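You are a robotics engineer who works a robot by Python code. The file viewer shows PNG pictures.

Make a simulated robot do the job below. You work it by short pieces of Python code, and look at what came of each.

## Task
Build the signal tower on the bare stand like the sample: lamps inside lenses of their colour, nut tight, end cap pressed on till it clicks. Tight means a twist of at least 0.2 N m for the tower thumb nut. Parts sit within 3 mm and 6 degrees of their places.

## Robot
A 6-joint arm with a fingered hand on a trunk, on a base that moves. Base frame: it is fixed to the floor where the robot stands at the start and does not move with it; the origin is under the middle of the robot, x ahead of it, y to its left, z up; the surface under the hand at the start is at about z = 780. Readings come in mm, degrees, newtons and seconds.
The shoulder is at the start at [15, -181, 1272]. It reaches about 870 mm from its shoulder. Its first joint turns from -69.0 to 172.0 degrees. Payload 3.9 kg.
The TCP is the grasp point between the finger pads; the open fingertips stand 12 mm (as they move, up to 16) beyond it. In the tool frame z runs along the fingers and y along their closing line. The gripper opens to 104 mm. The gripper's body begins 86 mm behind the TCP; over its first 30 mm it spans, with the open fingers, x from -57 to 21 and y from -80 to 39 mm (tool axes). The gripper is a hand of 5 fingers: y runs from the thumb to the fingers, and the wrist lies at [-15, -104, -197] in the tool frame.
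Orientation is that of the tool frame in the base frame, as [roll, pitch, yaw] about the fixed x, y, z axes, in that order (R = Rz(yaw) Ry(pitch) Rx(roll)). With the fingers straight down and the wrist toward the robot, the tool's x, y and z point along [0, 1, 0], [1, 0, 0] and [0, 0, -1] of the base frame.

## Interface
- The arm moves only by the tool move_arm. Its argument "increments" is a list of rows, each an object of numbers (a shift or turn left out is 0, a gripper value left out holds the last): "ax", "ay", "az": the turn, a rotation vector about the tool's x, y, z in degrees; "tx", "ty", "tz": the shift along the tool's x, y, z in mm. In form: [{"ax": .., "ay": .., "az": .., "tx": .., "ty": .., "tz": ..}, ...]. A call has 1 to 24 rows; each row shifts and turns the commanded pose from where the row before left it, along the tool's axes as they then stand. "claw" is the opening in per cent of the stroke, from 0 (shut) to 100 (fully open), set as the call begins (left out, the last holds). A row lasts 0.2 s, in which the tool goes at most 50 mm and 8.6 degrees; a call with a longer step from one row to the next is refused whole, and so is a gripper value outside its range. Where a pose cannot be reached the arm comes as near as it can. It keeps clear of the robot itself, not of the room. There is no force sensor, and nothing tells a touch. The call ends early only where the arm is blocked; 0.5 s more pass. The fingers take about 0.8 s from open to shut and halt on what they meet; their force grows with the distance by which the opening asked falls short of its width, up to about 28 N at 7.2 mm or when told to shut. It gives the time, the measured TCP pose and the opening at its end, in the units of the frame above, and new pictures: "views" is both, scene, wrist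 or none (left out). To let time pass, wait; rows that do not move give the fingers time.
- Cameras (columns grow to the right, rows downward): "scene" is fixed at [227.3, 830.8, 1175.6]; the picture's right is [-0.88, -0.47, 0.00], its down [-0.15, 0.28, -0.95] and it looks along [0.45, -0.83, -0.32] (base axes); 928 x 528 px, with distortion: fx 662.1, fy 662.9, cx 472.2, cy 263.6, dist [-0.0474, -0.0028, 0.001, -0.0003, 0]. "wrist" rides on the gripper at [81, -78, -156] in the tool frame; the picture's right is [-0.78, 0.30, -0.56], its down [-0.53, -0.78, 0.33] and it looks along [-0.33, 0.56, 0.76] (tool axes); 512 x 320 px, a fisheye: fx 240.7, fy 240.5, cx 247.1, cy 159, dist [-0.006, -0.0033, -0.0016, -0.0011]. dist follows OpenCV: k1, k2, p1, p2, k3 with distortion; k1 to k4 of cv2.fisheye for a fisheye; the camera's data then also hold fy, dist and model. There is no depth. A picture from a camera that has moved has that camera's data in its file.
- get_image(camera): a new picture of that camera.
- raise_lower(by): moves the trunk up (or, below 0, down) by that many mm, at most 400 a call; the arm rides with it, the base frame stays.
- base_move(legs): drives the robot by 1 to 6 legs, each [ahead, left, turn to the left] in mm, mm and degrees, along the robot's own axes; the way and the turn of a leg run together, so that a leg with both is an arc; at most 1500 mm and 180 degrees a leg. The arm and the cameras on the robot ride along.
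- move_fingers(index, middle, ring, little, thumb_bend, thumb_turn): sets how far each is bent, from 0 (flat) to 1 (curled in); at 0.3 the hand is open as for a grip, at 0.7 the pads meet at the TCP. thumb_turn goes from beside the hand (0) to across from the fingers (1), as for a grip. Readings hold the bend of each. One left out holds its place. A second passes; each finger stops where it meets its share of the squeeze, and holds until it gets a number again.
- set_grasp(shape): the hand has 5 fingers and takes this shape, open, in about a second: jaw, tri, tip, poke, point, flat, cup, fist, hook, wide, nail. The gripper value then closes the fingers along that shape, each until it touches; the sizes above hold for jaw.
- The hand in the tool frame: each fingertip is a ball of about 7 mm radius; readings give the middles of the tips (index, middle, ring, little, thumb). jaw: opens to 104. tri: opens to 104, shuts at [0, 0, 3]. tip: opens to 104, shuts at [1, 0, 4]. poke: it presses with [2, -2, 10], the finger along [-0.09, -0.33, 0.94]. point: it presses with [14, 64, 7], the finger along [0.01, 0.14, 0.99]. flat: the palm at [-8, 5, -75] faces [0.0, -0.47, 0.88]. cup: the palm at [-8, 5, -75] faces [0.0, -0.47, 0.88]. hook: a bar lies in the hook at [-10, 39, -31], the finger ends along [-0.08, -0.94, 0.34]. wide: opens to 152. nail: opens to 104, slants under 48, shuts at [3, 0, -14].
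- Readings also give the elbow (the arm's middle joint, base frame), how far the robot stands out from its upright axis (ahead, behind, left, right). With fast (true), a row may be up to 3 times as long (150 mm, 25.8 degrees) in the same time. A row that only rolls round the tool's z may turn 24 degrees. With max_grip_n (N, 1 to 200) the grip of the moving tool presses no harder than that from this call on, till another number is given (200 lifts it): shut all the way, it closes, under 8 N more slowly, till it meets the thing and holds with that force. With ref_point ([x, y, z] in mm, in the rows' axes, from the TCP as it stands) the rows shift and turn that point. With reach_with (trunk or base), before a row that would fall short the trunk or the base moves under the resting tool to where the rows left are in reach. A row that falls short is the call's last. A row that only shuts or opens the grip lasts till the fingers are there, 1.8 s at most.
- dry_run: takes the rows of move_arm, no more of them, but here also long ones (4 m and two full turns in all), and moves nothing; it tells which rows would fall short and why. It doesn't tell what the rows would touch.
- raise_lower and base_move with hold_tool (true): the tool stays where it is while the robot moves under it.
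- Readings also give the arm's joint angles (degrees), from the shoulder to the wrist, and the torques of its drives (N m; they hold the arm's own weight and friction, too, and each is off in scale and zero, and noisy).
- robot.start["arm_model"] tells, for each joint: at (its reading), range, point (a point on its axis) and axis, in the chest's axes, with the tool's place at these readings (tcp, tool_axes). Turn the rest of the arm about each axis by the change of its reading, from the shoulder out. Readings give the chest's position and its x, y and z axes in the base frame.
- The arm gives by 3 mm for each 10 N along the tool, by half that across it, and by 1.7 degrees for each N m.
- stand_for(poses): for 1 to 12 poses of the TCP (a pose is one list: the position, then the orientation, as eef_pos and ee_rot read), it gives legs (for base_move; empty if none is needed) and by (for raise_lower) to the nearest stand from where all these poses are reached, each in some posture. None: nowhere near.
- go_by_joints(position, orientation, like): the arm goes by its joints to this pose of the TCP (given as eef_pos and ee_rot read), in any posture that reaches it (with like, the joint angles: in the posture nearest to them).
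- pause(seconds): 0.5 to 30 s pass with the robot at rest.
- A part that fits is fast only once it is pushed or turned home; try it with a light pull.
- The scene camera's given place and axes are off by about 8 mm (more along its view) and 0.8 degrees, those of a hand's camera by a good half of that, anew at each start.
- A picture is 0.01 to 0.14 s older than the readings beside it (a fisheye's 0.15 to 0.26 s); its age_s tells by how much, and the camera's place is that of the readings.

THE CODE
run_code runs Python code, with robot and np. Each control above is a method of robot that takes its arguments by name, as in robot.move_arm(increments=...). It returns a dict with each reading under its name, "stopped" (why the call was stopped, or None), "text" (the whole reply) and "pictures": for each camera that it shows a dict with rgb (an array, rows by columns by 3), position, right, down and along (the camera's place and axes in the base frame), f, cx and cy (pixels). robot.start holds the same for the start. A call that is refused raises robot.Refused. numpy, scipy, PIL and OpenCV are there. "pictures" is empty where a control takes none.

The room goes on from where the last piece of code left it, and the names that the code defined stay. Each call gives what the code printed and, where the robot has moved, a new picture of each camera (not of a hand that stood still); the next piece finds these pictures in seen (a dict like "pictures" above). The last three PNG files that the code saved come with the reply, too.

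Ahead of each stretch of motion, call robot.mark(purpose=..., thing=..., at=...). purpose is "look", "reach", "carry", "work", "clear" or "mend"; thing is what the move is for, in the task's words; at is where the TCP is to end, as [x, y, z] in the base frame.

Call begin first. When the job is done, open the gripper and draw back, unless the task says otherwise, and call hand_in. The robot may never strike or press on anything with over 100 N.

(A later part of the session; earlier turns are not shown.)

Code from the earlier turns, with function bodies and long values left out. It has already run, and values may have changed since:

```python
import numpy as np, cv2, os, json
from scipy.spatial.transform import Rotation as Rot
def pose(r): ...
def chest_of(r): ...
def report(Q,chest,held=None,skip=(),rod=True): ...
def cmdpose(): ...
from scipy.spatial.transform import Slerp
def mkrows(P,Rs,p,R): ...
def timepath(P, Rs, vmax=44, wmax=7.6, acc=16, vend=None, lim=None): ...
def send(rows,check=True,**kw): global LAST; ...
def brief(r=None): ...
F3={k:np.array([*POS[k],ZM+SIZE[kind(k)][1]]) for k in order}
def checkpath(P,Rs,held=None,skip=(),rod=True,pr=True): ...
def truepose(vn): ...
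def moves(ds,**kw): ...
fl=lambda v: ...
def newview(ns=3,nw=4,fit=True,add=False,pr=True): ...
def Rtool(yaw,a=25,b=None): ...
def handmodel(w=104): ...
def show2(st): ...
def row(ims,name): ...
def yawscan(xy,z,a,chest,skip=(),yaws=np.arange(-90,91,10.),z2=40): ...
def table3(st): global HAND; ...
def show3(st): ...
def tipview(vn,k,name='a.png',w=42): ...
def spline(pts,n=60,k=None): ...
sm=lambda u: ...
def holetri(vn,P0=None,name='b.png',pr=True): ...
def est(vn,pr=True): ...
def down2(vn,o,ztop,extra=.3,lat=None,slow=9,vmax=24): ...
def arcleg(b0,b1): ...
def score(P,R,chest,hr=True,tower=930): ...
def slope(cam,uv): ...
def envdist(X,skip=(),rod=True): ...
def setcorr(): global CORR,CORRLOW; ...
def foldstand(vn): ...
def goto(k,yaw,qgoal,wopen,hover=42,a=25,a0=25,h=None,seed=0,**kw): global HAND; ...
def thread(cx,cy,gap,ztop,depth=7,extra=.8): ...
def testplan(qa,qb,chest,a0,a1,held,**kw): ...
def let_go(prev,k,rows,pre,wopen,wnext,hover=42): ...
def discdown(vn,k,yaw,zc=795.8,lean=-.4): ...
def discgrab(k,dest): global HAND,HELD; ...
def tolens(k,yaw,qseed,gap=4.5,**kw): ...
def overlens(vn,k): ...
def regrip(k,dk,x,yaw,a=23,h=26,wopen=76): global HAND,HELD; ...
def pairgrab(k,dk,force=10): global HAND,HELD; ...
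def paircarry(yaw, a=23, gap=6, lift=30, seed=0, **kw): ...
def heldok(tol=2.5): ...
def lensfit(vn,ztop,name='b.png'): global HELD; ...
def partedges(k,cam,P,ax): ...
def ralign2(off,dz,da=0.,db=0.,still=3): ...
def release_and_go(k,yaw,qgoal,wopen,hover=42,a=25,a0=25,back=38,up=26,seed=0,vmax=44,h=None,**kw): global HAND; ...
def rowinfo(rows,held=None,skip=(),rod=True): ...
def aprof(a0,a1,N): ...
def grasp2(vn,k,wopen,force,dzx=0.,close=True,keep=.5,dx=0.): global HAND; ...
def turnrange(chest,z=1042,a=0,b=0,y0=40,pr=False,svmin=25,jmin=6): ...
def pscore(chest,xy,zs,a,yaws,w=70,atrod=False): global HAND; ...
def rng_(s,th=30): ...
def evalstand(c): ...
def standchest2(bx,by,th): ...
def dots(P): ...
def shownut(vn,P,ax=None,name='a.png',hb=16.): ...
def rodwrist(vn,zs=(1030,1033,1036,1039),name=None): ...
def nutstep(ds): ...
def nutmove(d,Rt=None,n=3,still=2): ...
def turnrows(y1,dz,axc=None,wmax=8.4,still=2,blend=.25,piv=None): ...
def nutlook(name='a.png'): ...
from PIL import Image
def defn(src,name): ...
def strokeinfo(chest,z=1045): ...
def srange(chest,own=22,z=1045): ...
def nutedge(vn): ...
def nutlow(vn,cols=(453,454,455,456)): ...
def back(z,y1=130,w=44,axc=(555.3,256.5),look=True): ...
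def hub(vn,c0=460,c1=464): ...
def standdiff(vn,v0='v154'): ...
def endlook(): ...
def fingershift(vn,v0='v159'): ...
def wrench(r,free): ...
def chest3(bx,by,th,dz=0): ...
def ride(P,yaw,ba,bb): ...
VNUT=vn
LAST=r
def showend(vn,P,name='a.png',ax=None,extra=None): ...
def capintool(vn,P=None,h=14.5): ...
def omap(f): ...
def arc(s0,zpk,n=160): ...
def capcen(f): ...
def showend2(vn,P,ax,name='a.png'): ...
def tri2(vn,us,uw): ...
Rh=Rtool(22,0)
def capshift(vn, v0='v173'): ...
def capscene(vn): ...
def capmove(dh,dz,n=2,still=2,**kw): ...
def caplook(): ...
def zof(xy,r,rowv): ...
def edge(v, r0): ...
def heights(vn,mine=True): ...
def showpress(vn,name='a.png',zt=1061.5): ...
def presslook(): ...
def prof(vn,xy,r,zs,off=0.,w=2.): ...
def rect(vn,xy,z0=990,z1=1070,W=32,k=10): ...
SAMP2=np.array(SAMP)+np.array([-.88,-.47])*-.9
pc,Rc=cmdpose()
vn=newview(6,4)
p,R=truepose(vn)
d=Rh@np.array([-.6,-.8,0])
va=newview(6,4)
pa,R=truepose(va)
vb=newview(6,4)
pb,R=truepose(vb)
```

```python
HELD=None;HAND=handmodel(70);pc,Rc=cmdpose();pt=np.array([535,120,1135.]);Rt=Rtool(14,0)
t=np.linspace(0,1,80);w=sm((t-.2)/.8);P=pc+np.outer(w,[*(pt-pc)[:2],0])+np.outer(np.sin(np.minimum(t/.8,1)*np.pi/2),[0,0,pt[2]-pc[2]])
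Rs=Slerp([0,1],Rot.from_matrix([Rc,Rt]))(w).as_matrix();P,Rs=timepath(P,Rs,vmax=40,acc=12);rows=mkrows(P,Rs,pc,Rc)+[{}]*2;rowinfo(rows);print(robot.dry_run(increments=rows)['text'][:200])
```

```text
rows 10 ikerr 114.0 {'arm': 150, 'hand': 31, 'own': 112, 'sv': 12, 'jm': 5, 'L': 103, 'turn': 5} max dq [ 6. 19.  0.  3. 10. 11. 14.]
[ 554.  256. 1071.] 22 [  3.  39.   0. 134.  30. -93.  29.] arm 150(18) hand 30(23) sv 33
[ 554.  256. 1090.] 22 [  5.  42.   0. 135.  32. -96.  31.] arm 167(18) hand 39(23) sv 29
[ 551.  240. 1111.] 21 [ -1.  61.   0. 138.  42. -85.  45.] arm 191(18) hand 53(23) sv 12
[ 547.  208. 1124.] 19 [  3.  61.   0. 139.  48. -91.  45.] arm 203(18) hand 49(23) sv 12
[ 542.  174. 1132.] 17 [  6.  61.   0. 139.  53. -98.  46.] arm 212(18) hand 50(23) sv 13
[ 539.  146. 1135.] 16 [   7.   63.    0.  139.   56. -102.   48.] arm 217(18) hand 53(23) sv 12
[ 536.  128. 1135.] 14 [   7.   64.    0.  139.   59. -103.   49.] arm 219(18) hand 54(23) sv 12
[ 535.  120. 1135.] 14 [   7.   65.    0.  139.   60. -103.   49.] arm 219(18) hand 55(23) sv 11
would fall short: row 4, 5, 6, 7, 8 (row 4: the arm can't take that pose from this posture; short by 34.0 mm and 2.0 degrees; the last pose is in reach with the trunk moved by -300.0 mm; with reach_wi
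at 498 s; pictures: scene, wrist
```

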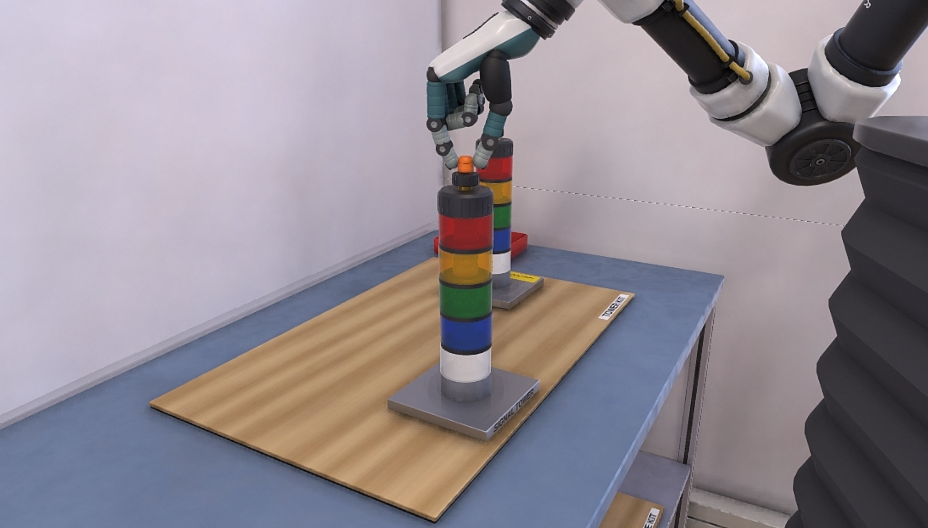

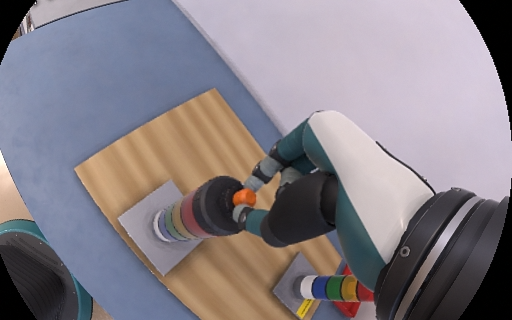

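```python
pt=np.array([545,410,1135.]);Rt=Rtool(34,0)
P=pc+np.outer(w,[*(pt-pc)[:2],0])+np.outer(np.sin(np.minimum(t/.8,1)*np.pi/2),[0,0,pt[2]-pc[2]])
Rs=Slerp([0,1],Rot.from_matrix([Rc,Rt]))(w).as_matrix();P,Rs=timepath(P,Rs,vmax=40,acc=12);rows=mkrows(P,Rs,pc,Rc)+[{}]*2;rowinfo(rows);tx=robot.dry_run(increments=rows)['text'];print(tx[:200])
rep=report(checkpath(P,Rs,pr=False),chest_of(LAST))
if tx.startswith('every row') and rep['own']>25 and rep['jm']>=3:
    robot.mark(purpose='clear',thing='end cap',at=fl(pt))
    send([{},{}]+rows,check=False,claw=100,max_grip_n=200);brief()
    vn=newview(10,4);print(heights(vn),hub(vn))
    row([rect(vn,SAMP2,z0=780,z1=1075,W=70,k=4),rect(vn,F3['rodtop'][:2],z0=780,z1=1075,W=70,k=4)],'a.png')
    row([rect(vn,SAMP2),rect(vn,F3['rodtop'][:2])],'b.png')
```

```text
rows 10 ikerr 19.0 {'arm': 151, 'hand': 31, 'own': -16, 'sv': 29, 'jm': 0, 'L': 190, 'turn': 12} max dq [ 8. 15.  0.  4. 11. 11. 12.]
[ 554.  256. 1072.] 22 [  3.  39.   0. 134.  30. -94.  29.] arm 151(18) hand 31(23) sv 32
[ 554.  256. 1092.] 22 [  5.  42.   0. 135.  33. -96.  31.] arm 169(18) hand 41(23) sv 29
[ 552.  278. 1113.] 24 [  14.   31.    0.  135.   29. -107.   24.] arm 186(18) hand 58(39) sv 33
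[ 550.  313. 1125.] 26 [  22.   16.    0.  132.   17. -115.   11.] arm 154(8) hand 76(39) sv 40
[ 548.  350. 1132.] 29 [  27.    4.    0.  129.    6. -115.    1.] arm 157(8) hand 104(39) sv 49
[ 547.  381. 1135.] 32 [  30.   -4.    0.  126.   -1. -115.   -6.] arm 176(7) hand 125(39) sv 56
[ 546.  401. 1135.] 33 [  31.   -9.    0.  123.   -5. -115.   -9.] arm 188(7) hand 138(39) sv 60
[ 545.  410. 1135.] 34 [  31.  -11.    0.  122.   -6. -115.  -11.] arm 194(7) hand 143(39) sv 61
would fall short: row 5, 6 (row 5: joint 5 at its end (1 is at the shoulder); short by 27.0 mm and 2.0 degrees; no clear posture reaches the last pose from here; it does with the base 100.0 mm ahead a
at 498 s; pictures: scene, wrist
```

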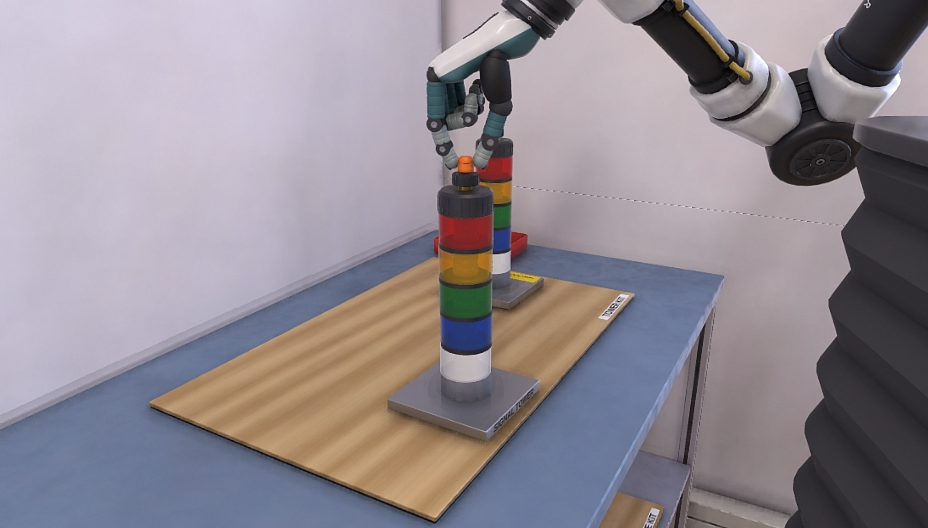

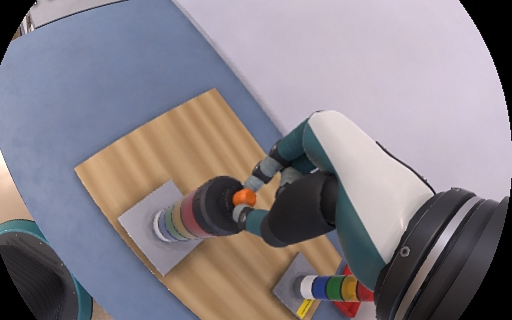

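```python
HAND=handmodel(104);ch=chest_of(LAST)
def drawback(pt,yaw,b):
    pt=np.array(pt,float);Rt=Rtool(yaw,0,b);w=sm((t-.18)/.82)
    P=pc+np.outer(w,[*(pt-pc)[:2],0])+np.outer(np.sin(t*np.pi/2),[0,0,pt[2]-pc[2]]);Rs=Slerp([0,1],Rot.from_matrix([Rc,Rt]))(w).as_matrix();return timepath(P,Rs,vmax=40,acc=12)
for pt,yaw,b in (((600,290,1190),22,25),((600,290,1190),22,-25),((590,330,1190),30,25),((580,340,1180),40,25),((620,320,1180),25,20),((570,320,1200),35,30)):
    P,Rs=drawback(pt,yaw,b);print(pt,yaw,b,Rs[-1][:,2].round(2),end=' ');Q=checkpath(P,Rs);print('   ',Q[-1].round())
```

```text
(600, 290, 1190) 22 25 [-0.39 -0.16 -0.91] rows 8 ikerr 136.2 {'arm': 124, 'hand': 37, 'own': 109, 'sv': 28, 'jm': 0, 'L': 239, 'turn': 4} max dq [15. 11.  0.  9.  6. 13.  8.]
    [  52.   15.    0.  101.   17. -115.    7.]
(600, 290, 1190) 22 -25 [ 0.39  0.16 -0.91] rows 8 ikerr 0.2 {'arm': 151, 'hand': 37, 'own': 112, 'sv': 23, 'jm': 5, 'L': 138, 'turn': 0} max dq [3. 3. 0. 2. 5. 4. 3.]
    [ 10.  38.   0. 139.  20. -83.  30.]
(590, 330, 1190) 30 25 [-0.37 -0.21 -0.91] rows 8 ikerr 138.4 {'arm': 126, 'hand': 38, 'own': 97, 'sv': 29, 'jm': 0, 'L': 252, 'turn': 8} max dq [16. 14.  0.  9.  8. 11. 11.]
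    [  54.    8.    0.  100.   11. -115.   -1.]
(580, 340, 1180) 40 25 [-0.32 -0.27 -0.91] rows 8 ikerr 141.5 {'arm': 125, 'hand': 38, 'own': 91, 'sv': 29, 'jm': 0, 'L': 248, 'turn': 16} max dq [13. 12.  0.  8.  7. 13. 12.]
    [  52.    6.    0.  102.   12. -115.   -8.]
(620, 320, 1180) 25 20 [-0.31 -0.14 -0.94] rows 7 ikerr 87.9 {'arm': 125, 'hand': 38, 'own': 95, 'sv': 29, 'jm': 0, 'L': 218, 'turn': 3} max dq [16. 13.  0. 12.  8. 11. 11.]
    [  51.   11.    0.   98.   12. -115.    3.]
(570, 320, 1200) 35 30 [-0.41 -0.29 -0.87] rows 9 ikerr 188.0 {'arm': 126, 'hand': 38, 'own': 103, 'sv': 27, 'jm': 0, 'L': 284, 'turn': 12} max dq [15. 12.  0.  8.  6. 13.  9.]
    [  57.    8.    0.  101.   12. -115.   -4.]
at 498 s; pictures: none, as the robot has not moved
```

```python
pt=(618,310,1200);P,Rs=drawback(pt,24,-22);rows=mkrows(P,Rs,pc,Rc)+[{}]*2;rowinfo(rows);tx=robot.dry_run(increments=rows)['text'];print(tx[:200])
rep=report(checkpath(P,Rs,pr=False),chest_of(LAST))
if tx.startswith('every row') and rep['own']>25 and rep['jm']>=3:
    robot.mark(purpose='clear',thing='end cap',at=fl(np.array(pt,float)))
    send([{}]+rows,check=False,claw=100,max_grip_n=200);brief()
    vn=newview(10,4);print(heights(vn),hub(vn))
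    row([rect(vn,SAMP2,z0=780,z1=1075,W=70,k=4),rect(vn,F3['rodtop'][:2],z0=780,z1=1075,W=70,k=4)],'a.png')
    row([rect(vn,SAMP2),rect(vn,F3['rodtop'][:2])],'b.png')
```

```text
rows 10 ikerr 0.1 {'arm': 151, 'hand': 37, 'own': 89, 'sv': 26, 'jm': 7, 'L': 165, 'turn': 2} max dq [5. 6. 0. 1. 6. 3. 5.]
[ 554.  256. 1072.] 22 [  3.  39.   0. 134.  30. -94.  29.] arm 150(18) hand 37(26) sv 33
[ 554.  256. 1090.] 22 [  5.  42.   0. 135.  33. -96.  31.] arm 167(18) hand 54(23) sv 29
[ 556.  258. 1119.] 22 [  9.  44.   0. 137.  36. -98.  33.] arm 193(18) hand 73(39) sv 25
[ 569.  269. 1150.] 22 [  14.   42.    0.  137.   35. -100.   32.] arm 215(18) hand 86(39) sv 26
[ 588.  284. 1174.] 23 [ 18.  36.   0. 136.  29. -99.  27.] arm 195(8) hand 96(39) sv 31
[ 603.  298. 1189.] 24 [ 20.  32.   0. 134.  24. -97.  23.] arm 179(8) hand 105(39) sv 36
[ 613.  306. 1197.] 24 [ 21.  29.   0. 133.  22. -94.  20.] arm 170(8) hand 111(39) sv 40
[ 618.  310. 1200.] 24 [ 22.  28.   0. 133.  20. -92.  19.] arm 167(8) hand 114(39) sv 42
every row is in reach
fingertips at the last pose, as now bent (base frame): [[631.0, 316.0, 1201.0], [599.0, 293.0, 1248.0], [602.0, 276.0, 1255.0], [604.0, 263.0, 1260.0], [608.0, 306.0, 1192.0]]
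t 501.6 p [ 619.   309.  1197.1] yaw 24.0 up [-0.    0.38 -0.93] w 100.2 tips [0.2, 58.9, 2.5] [0.1, -59.1, 1.0] q [21.3, 27.4, 0.0, 132.8, 19.7, -92.0, 18.9] tq [10.32, 6.17, -0.89, 4.15, -0.6, 0.91, 0.12]
v185 VX [-0.39  1.4   0.01  0.12  0.04 -0.02] stc2(0.5,0.1) matFL(0.3,0.2) matBL(-0.3,-0.2)
{'rows': [155.58, 155.78, 163.02, 171.77, 186.4], 'knurl': 1033.3, 'top': 27.4, 'groove': 22.1, 'bottom': 13.5} 188.10125747155894
at 502 s; pictures: scene, wrist, a.png, b.png
```

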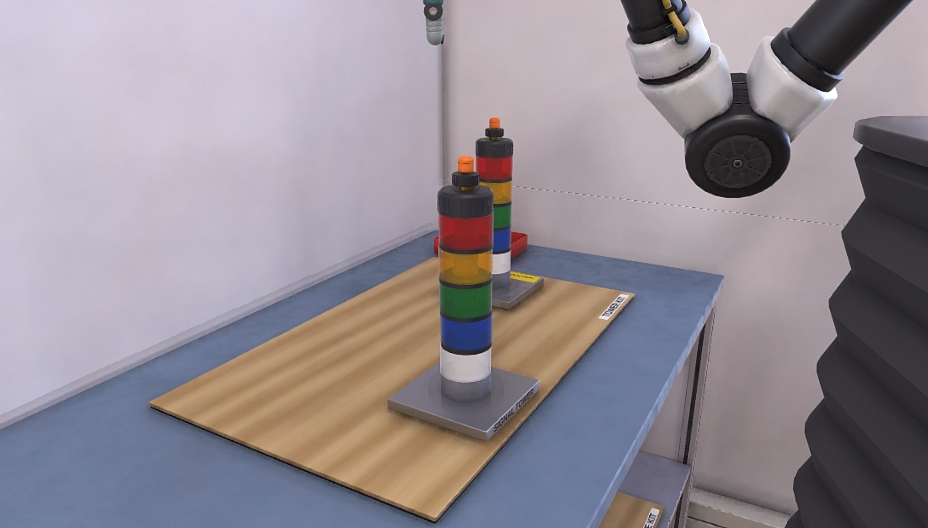

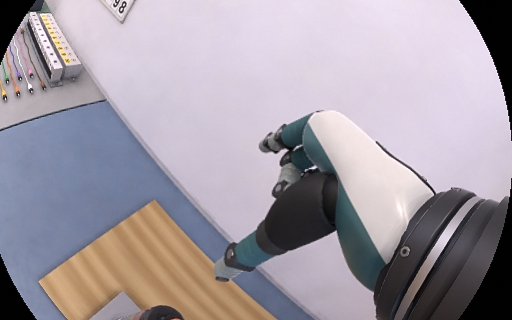

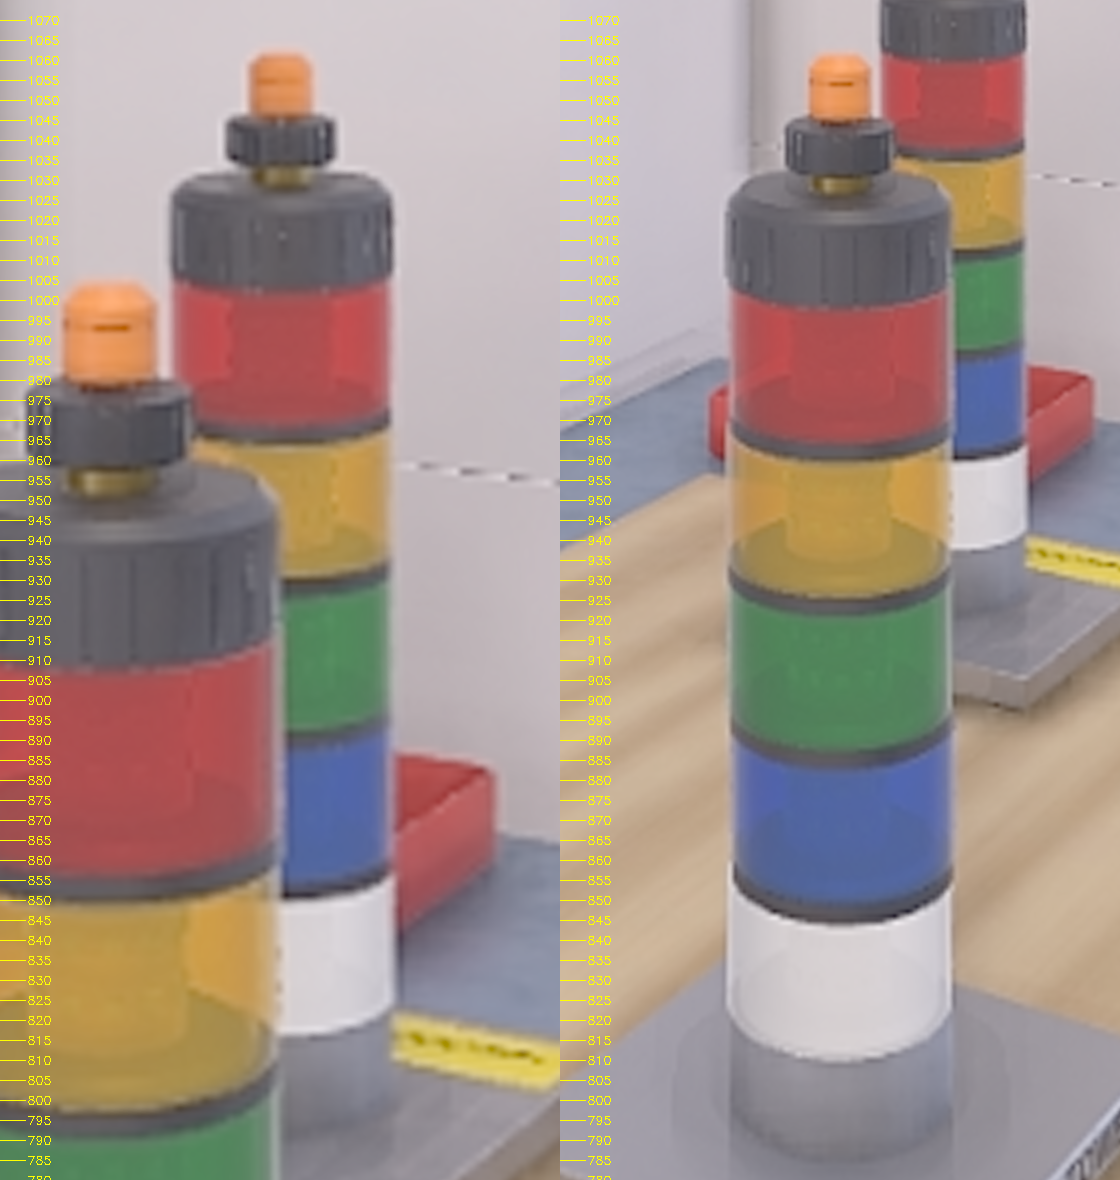

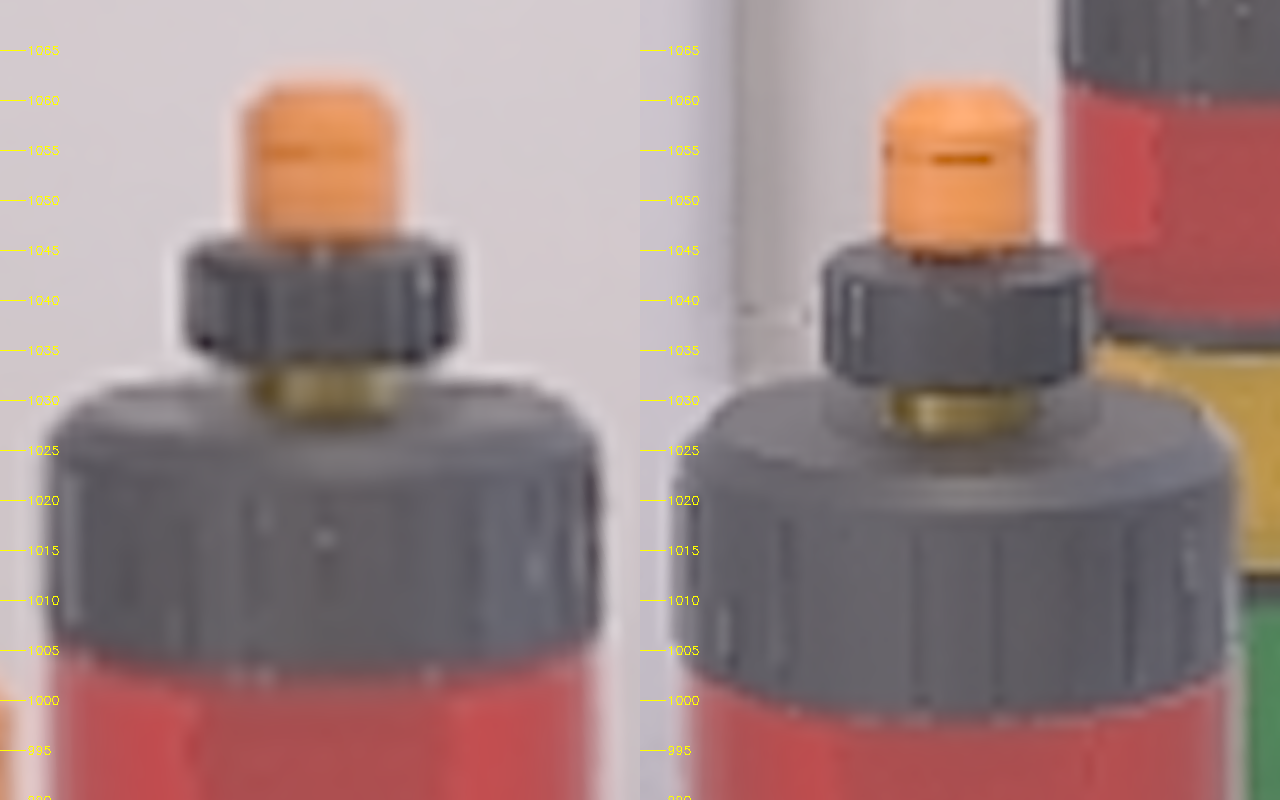

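```python
a=robot.start['pictures']['scene']['rgb'];b=robot.get_image(camera='scene')['pictures']['scene']['rgb']
row([Image.fromarray(x[100:528,140:740]).resize((960,685),Image.LANCZOS) for x in (a,b)],'a.png')
A,B=a.mean(2).astype(np.float32),b.mean(2).astype(np.float32)
for nm,sl in (('stand front',np.s_[415:442,470:510]),('stand right',np.s_[372:400,520:545]),('stand left',np.s_[392:414,382:410]),('sample stand',np.s_[266:310,508:548]),('sample top',np.s_[112:156,478:516]),('tray',np.s_[228:262,512:532]),('mat corner',np.s_[392:416,144:176])):
    try:
        W=np.eye(2,3,dtype=np.float32);cc,W=cv2.findTransformECC(A[sl].copy(),B[sl].copy(),W,cv2.MOTION_TRANSLATION);print(nm,W[:,2].round(2),round(cc,2))
    except Exception as e:print(nm,'n/a')
```

```text
stand front [0.12 0.59] 0.9
stand right [-0.52  1.1 ] 0.97
stand left [0.16 0.7 ] 0.82
sample stand [-1.75  0.77] 0.31
sample top [-0.4   0.05] 0.99
tray [ 0.01 -0.02] 1.0
mat corner [0.01 0.46] 0.94
at 502 s; pictures: a.png
```

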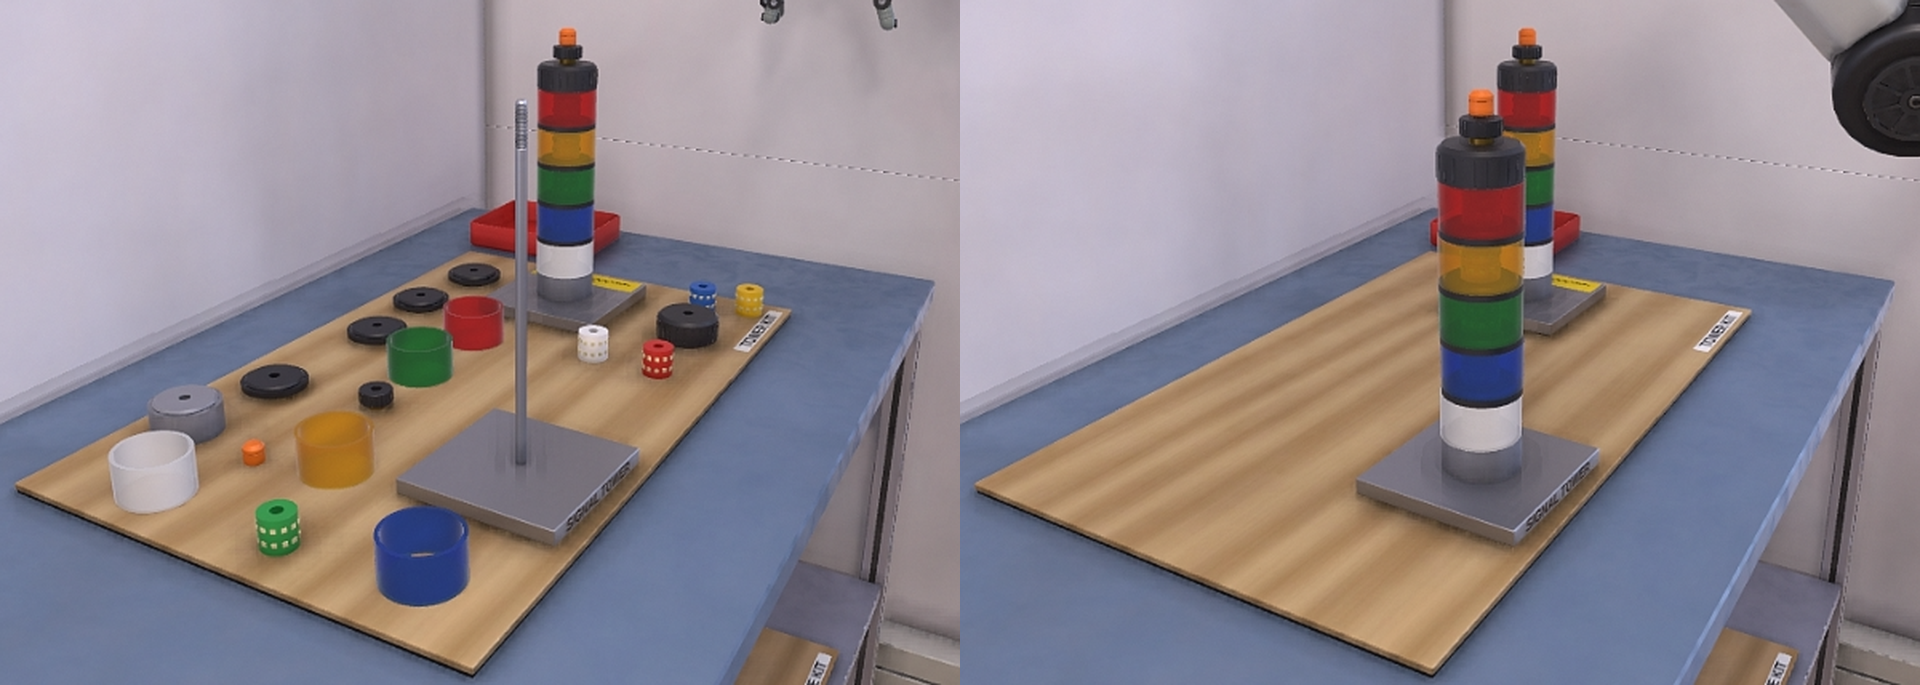

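Request:
hand_in()

```text
Handed in.
```

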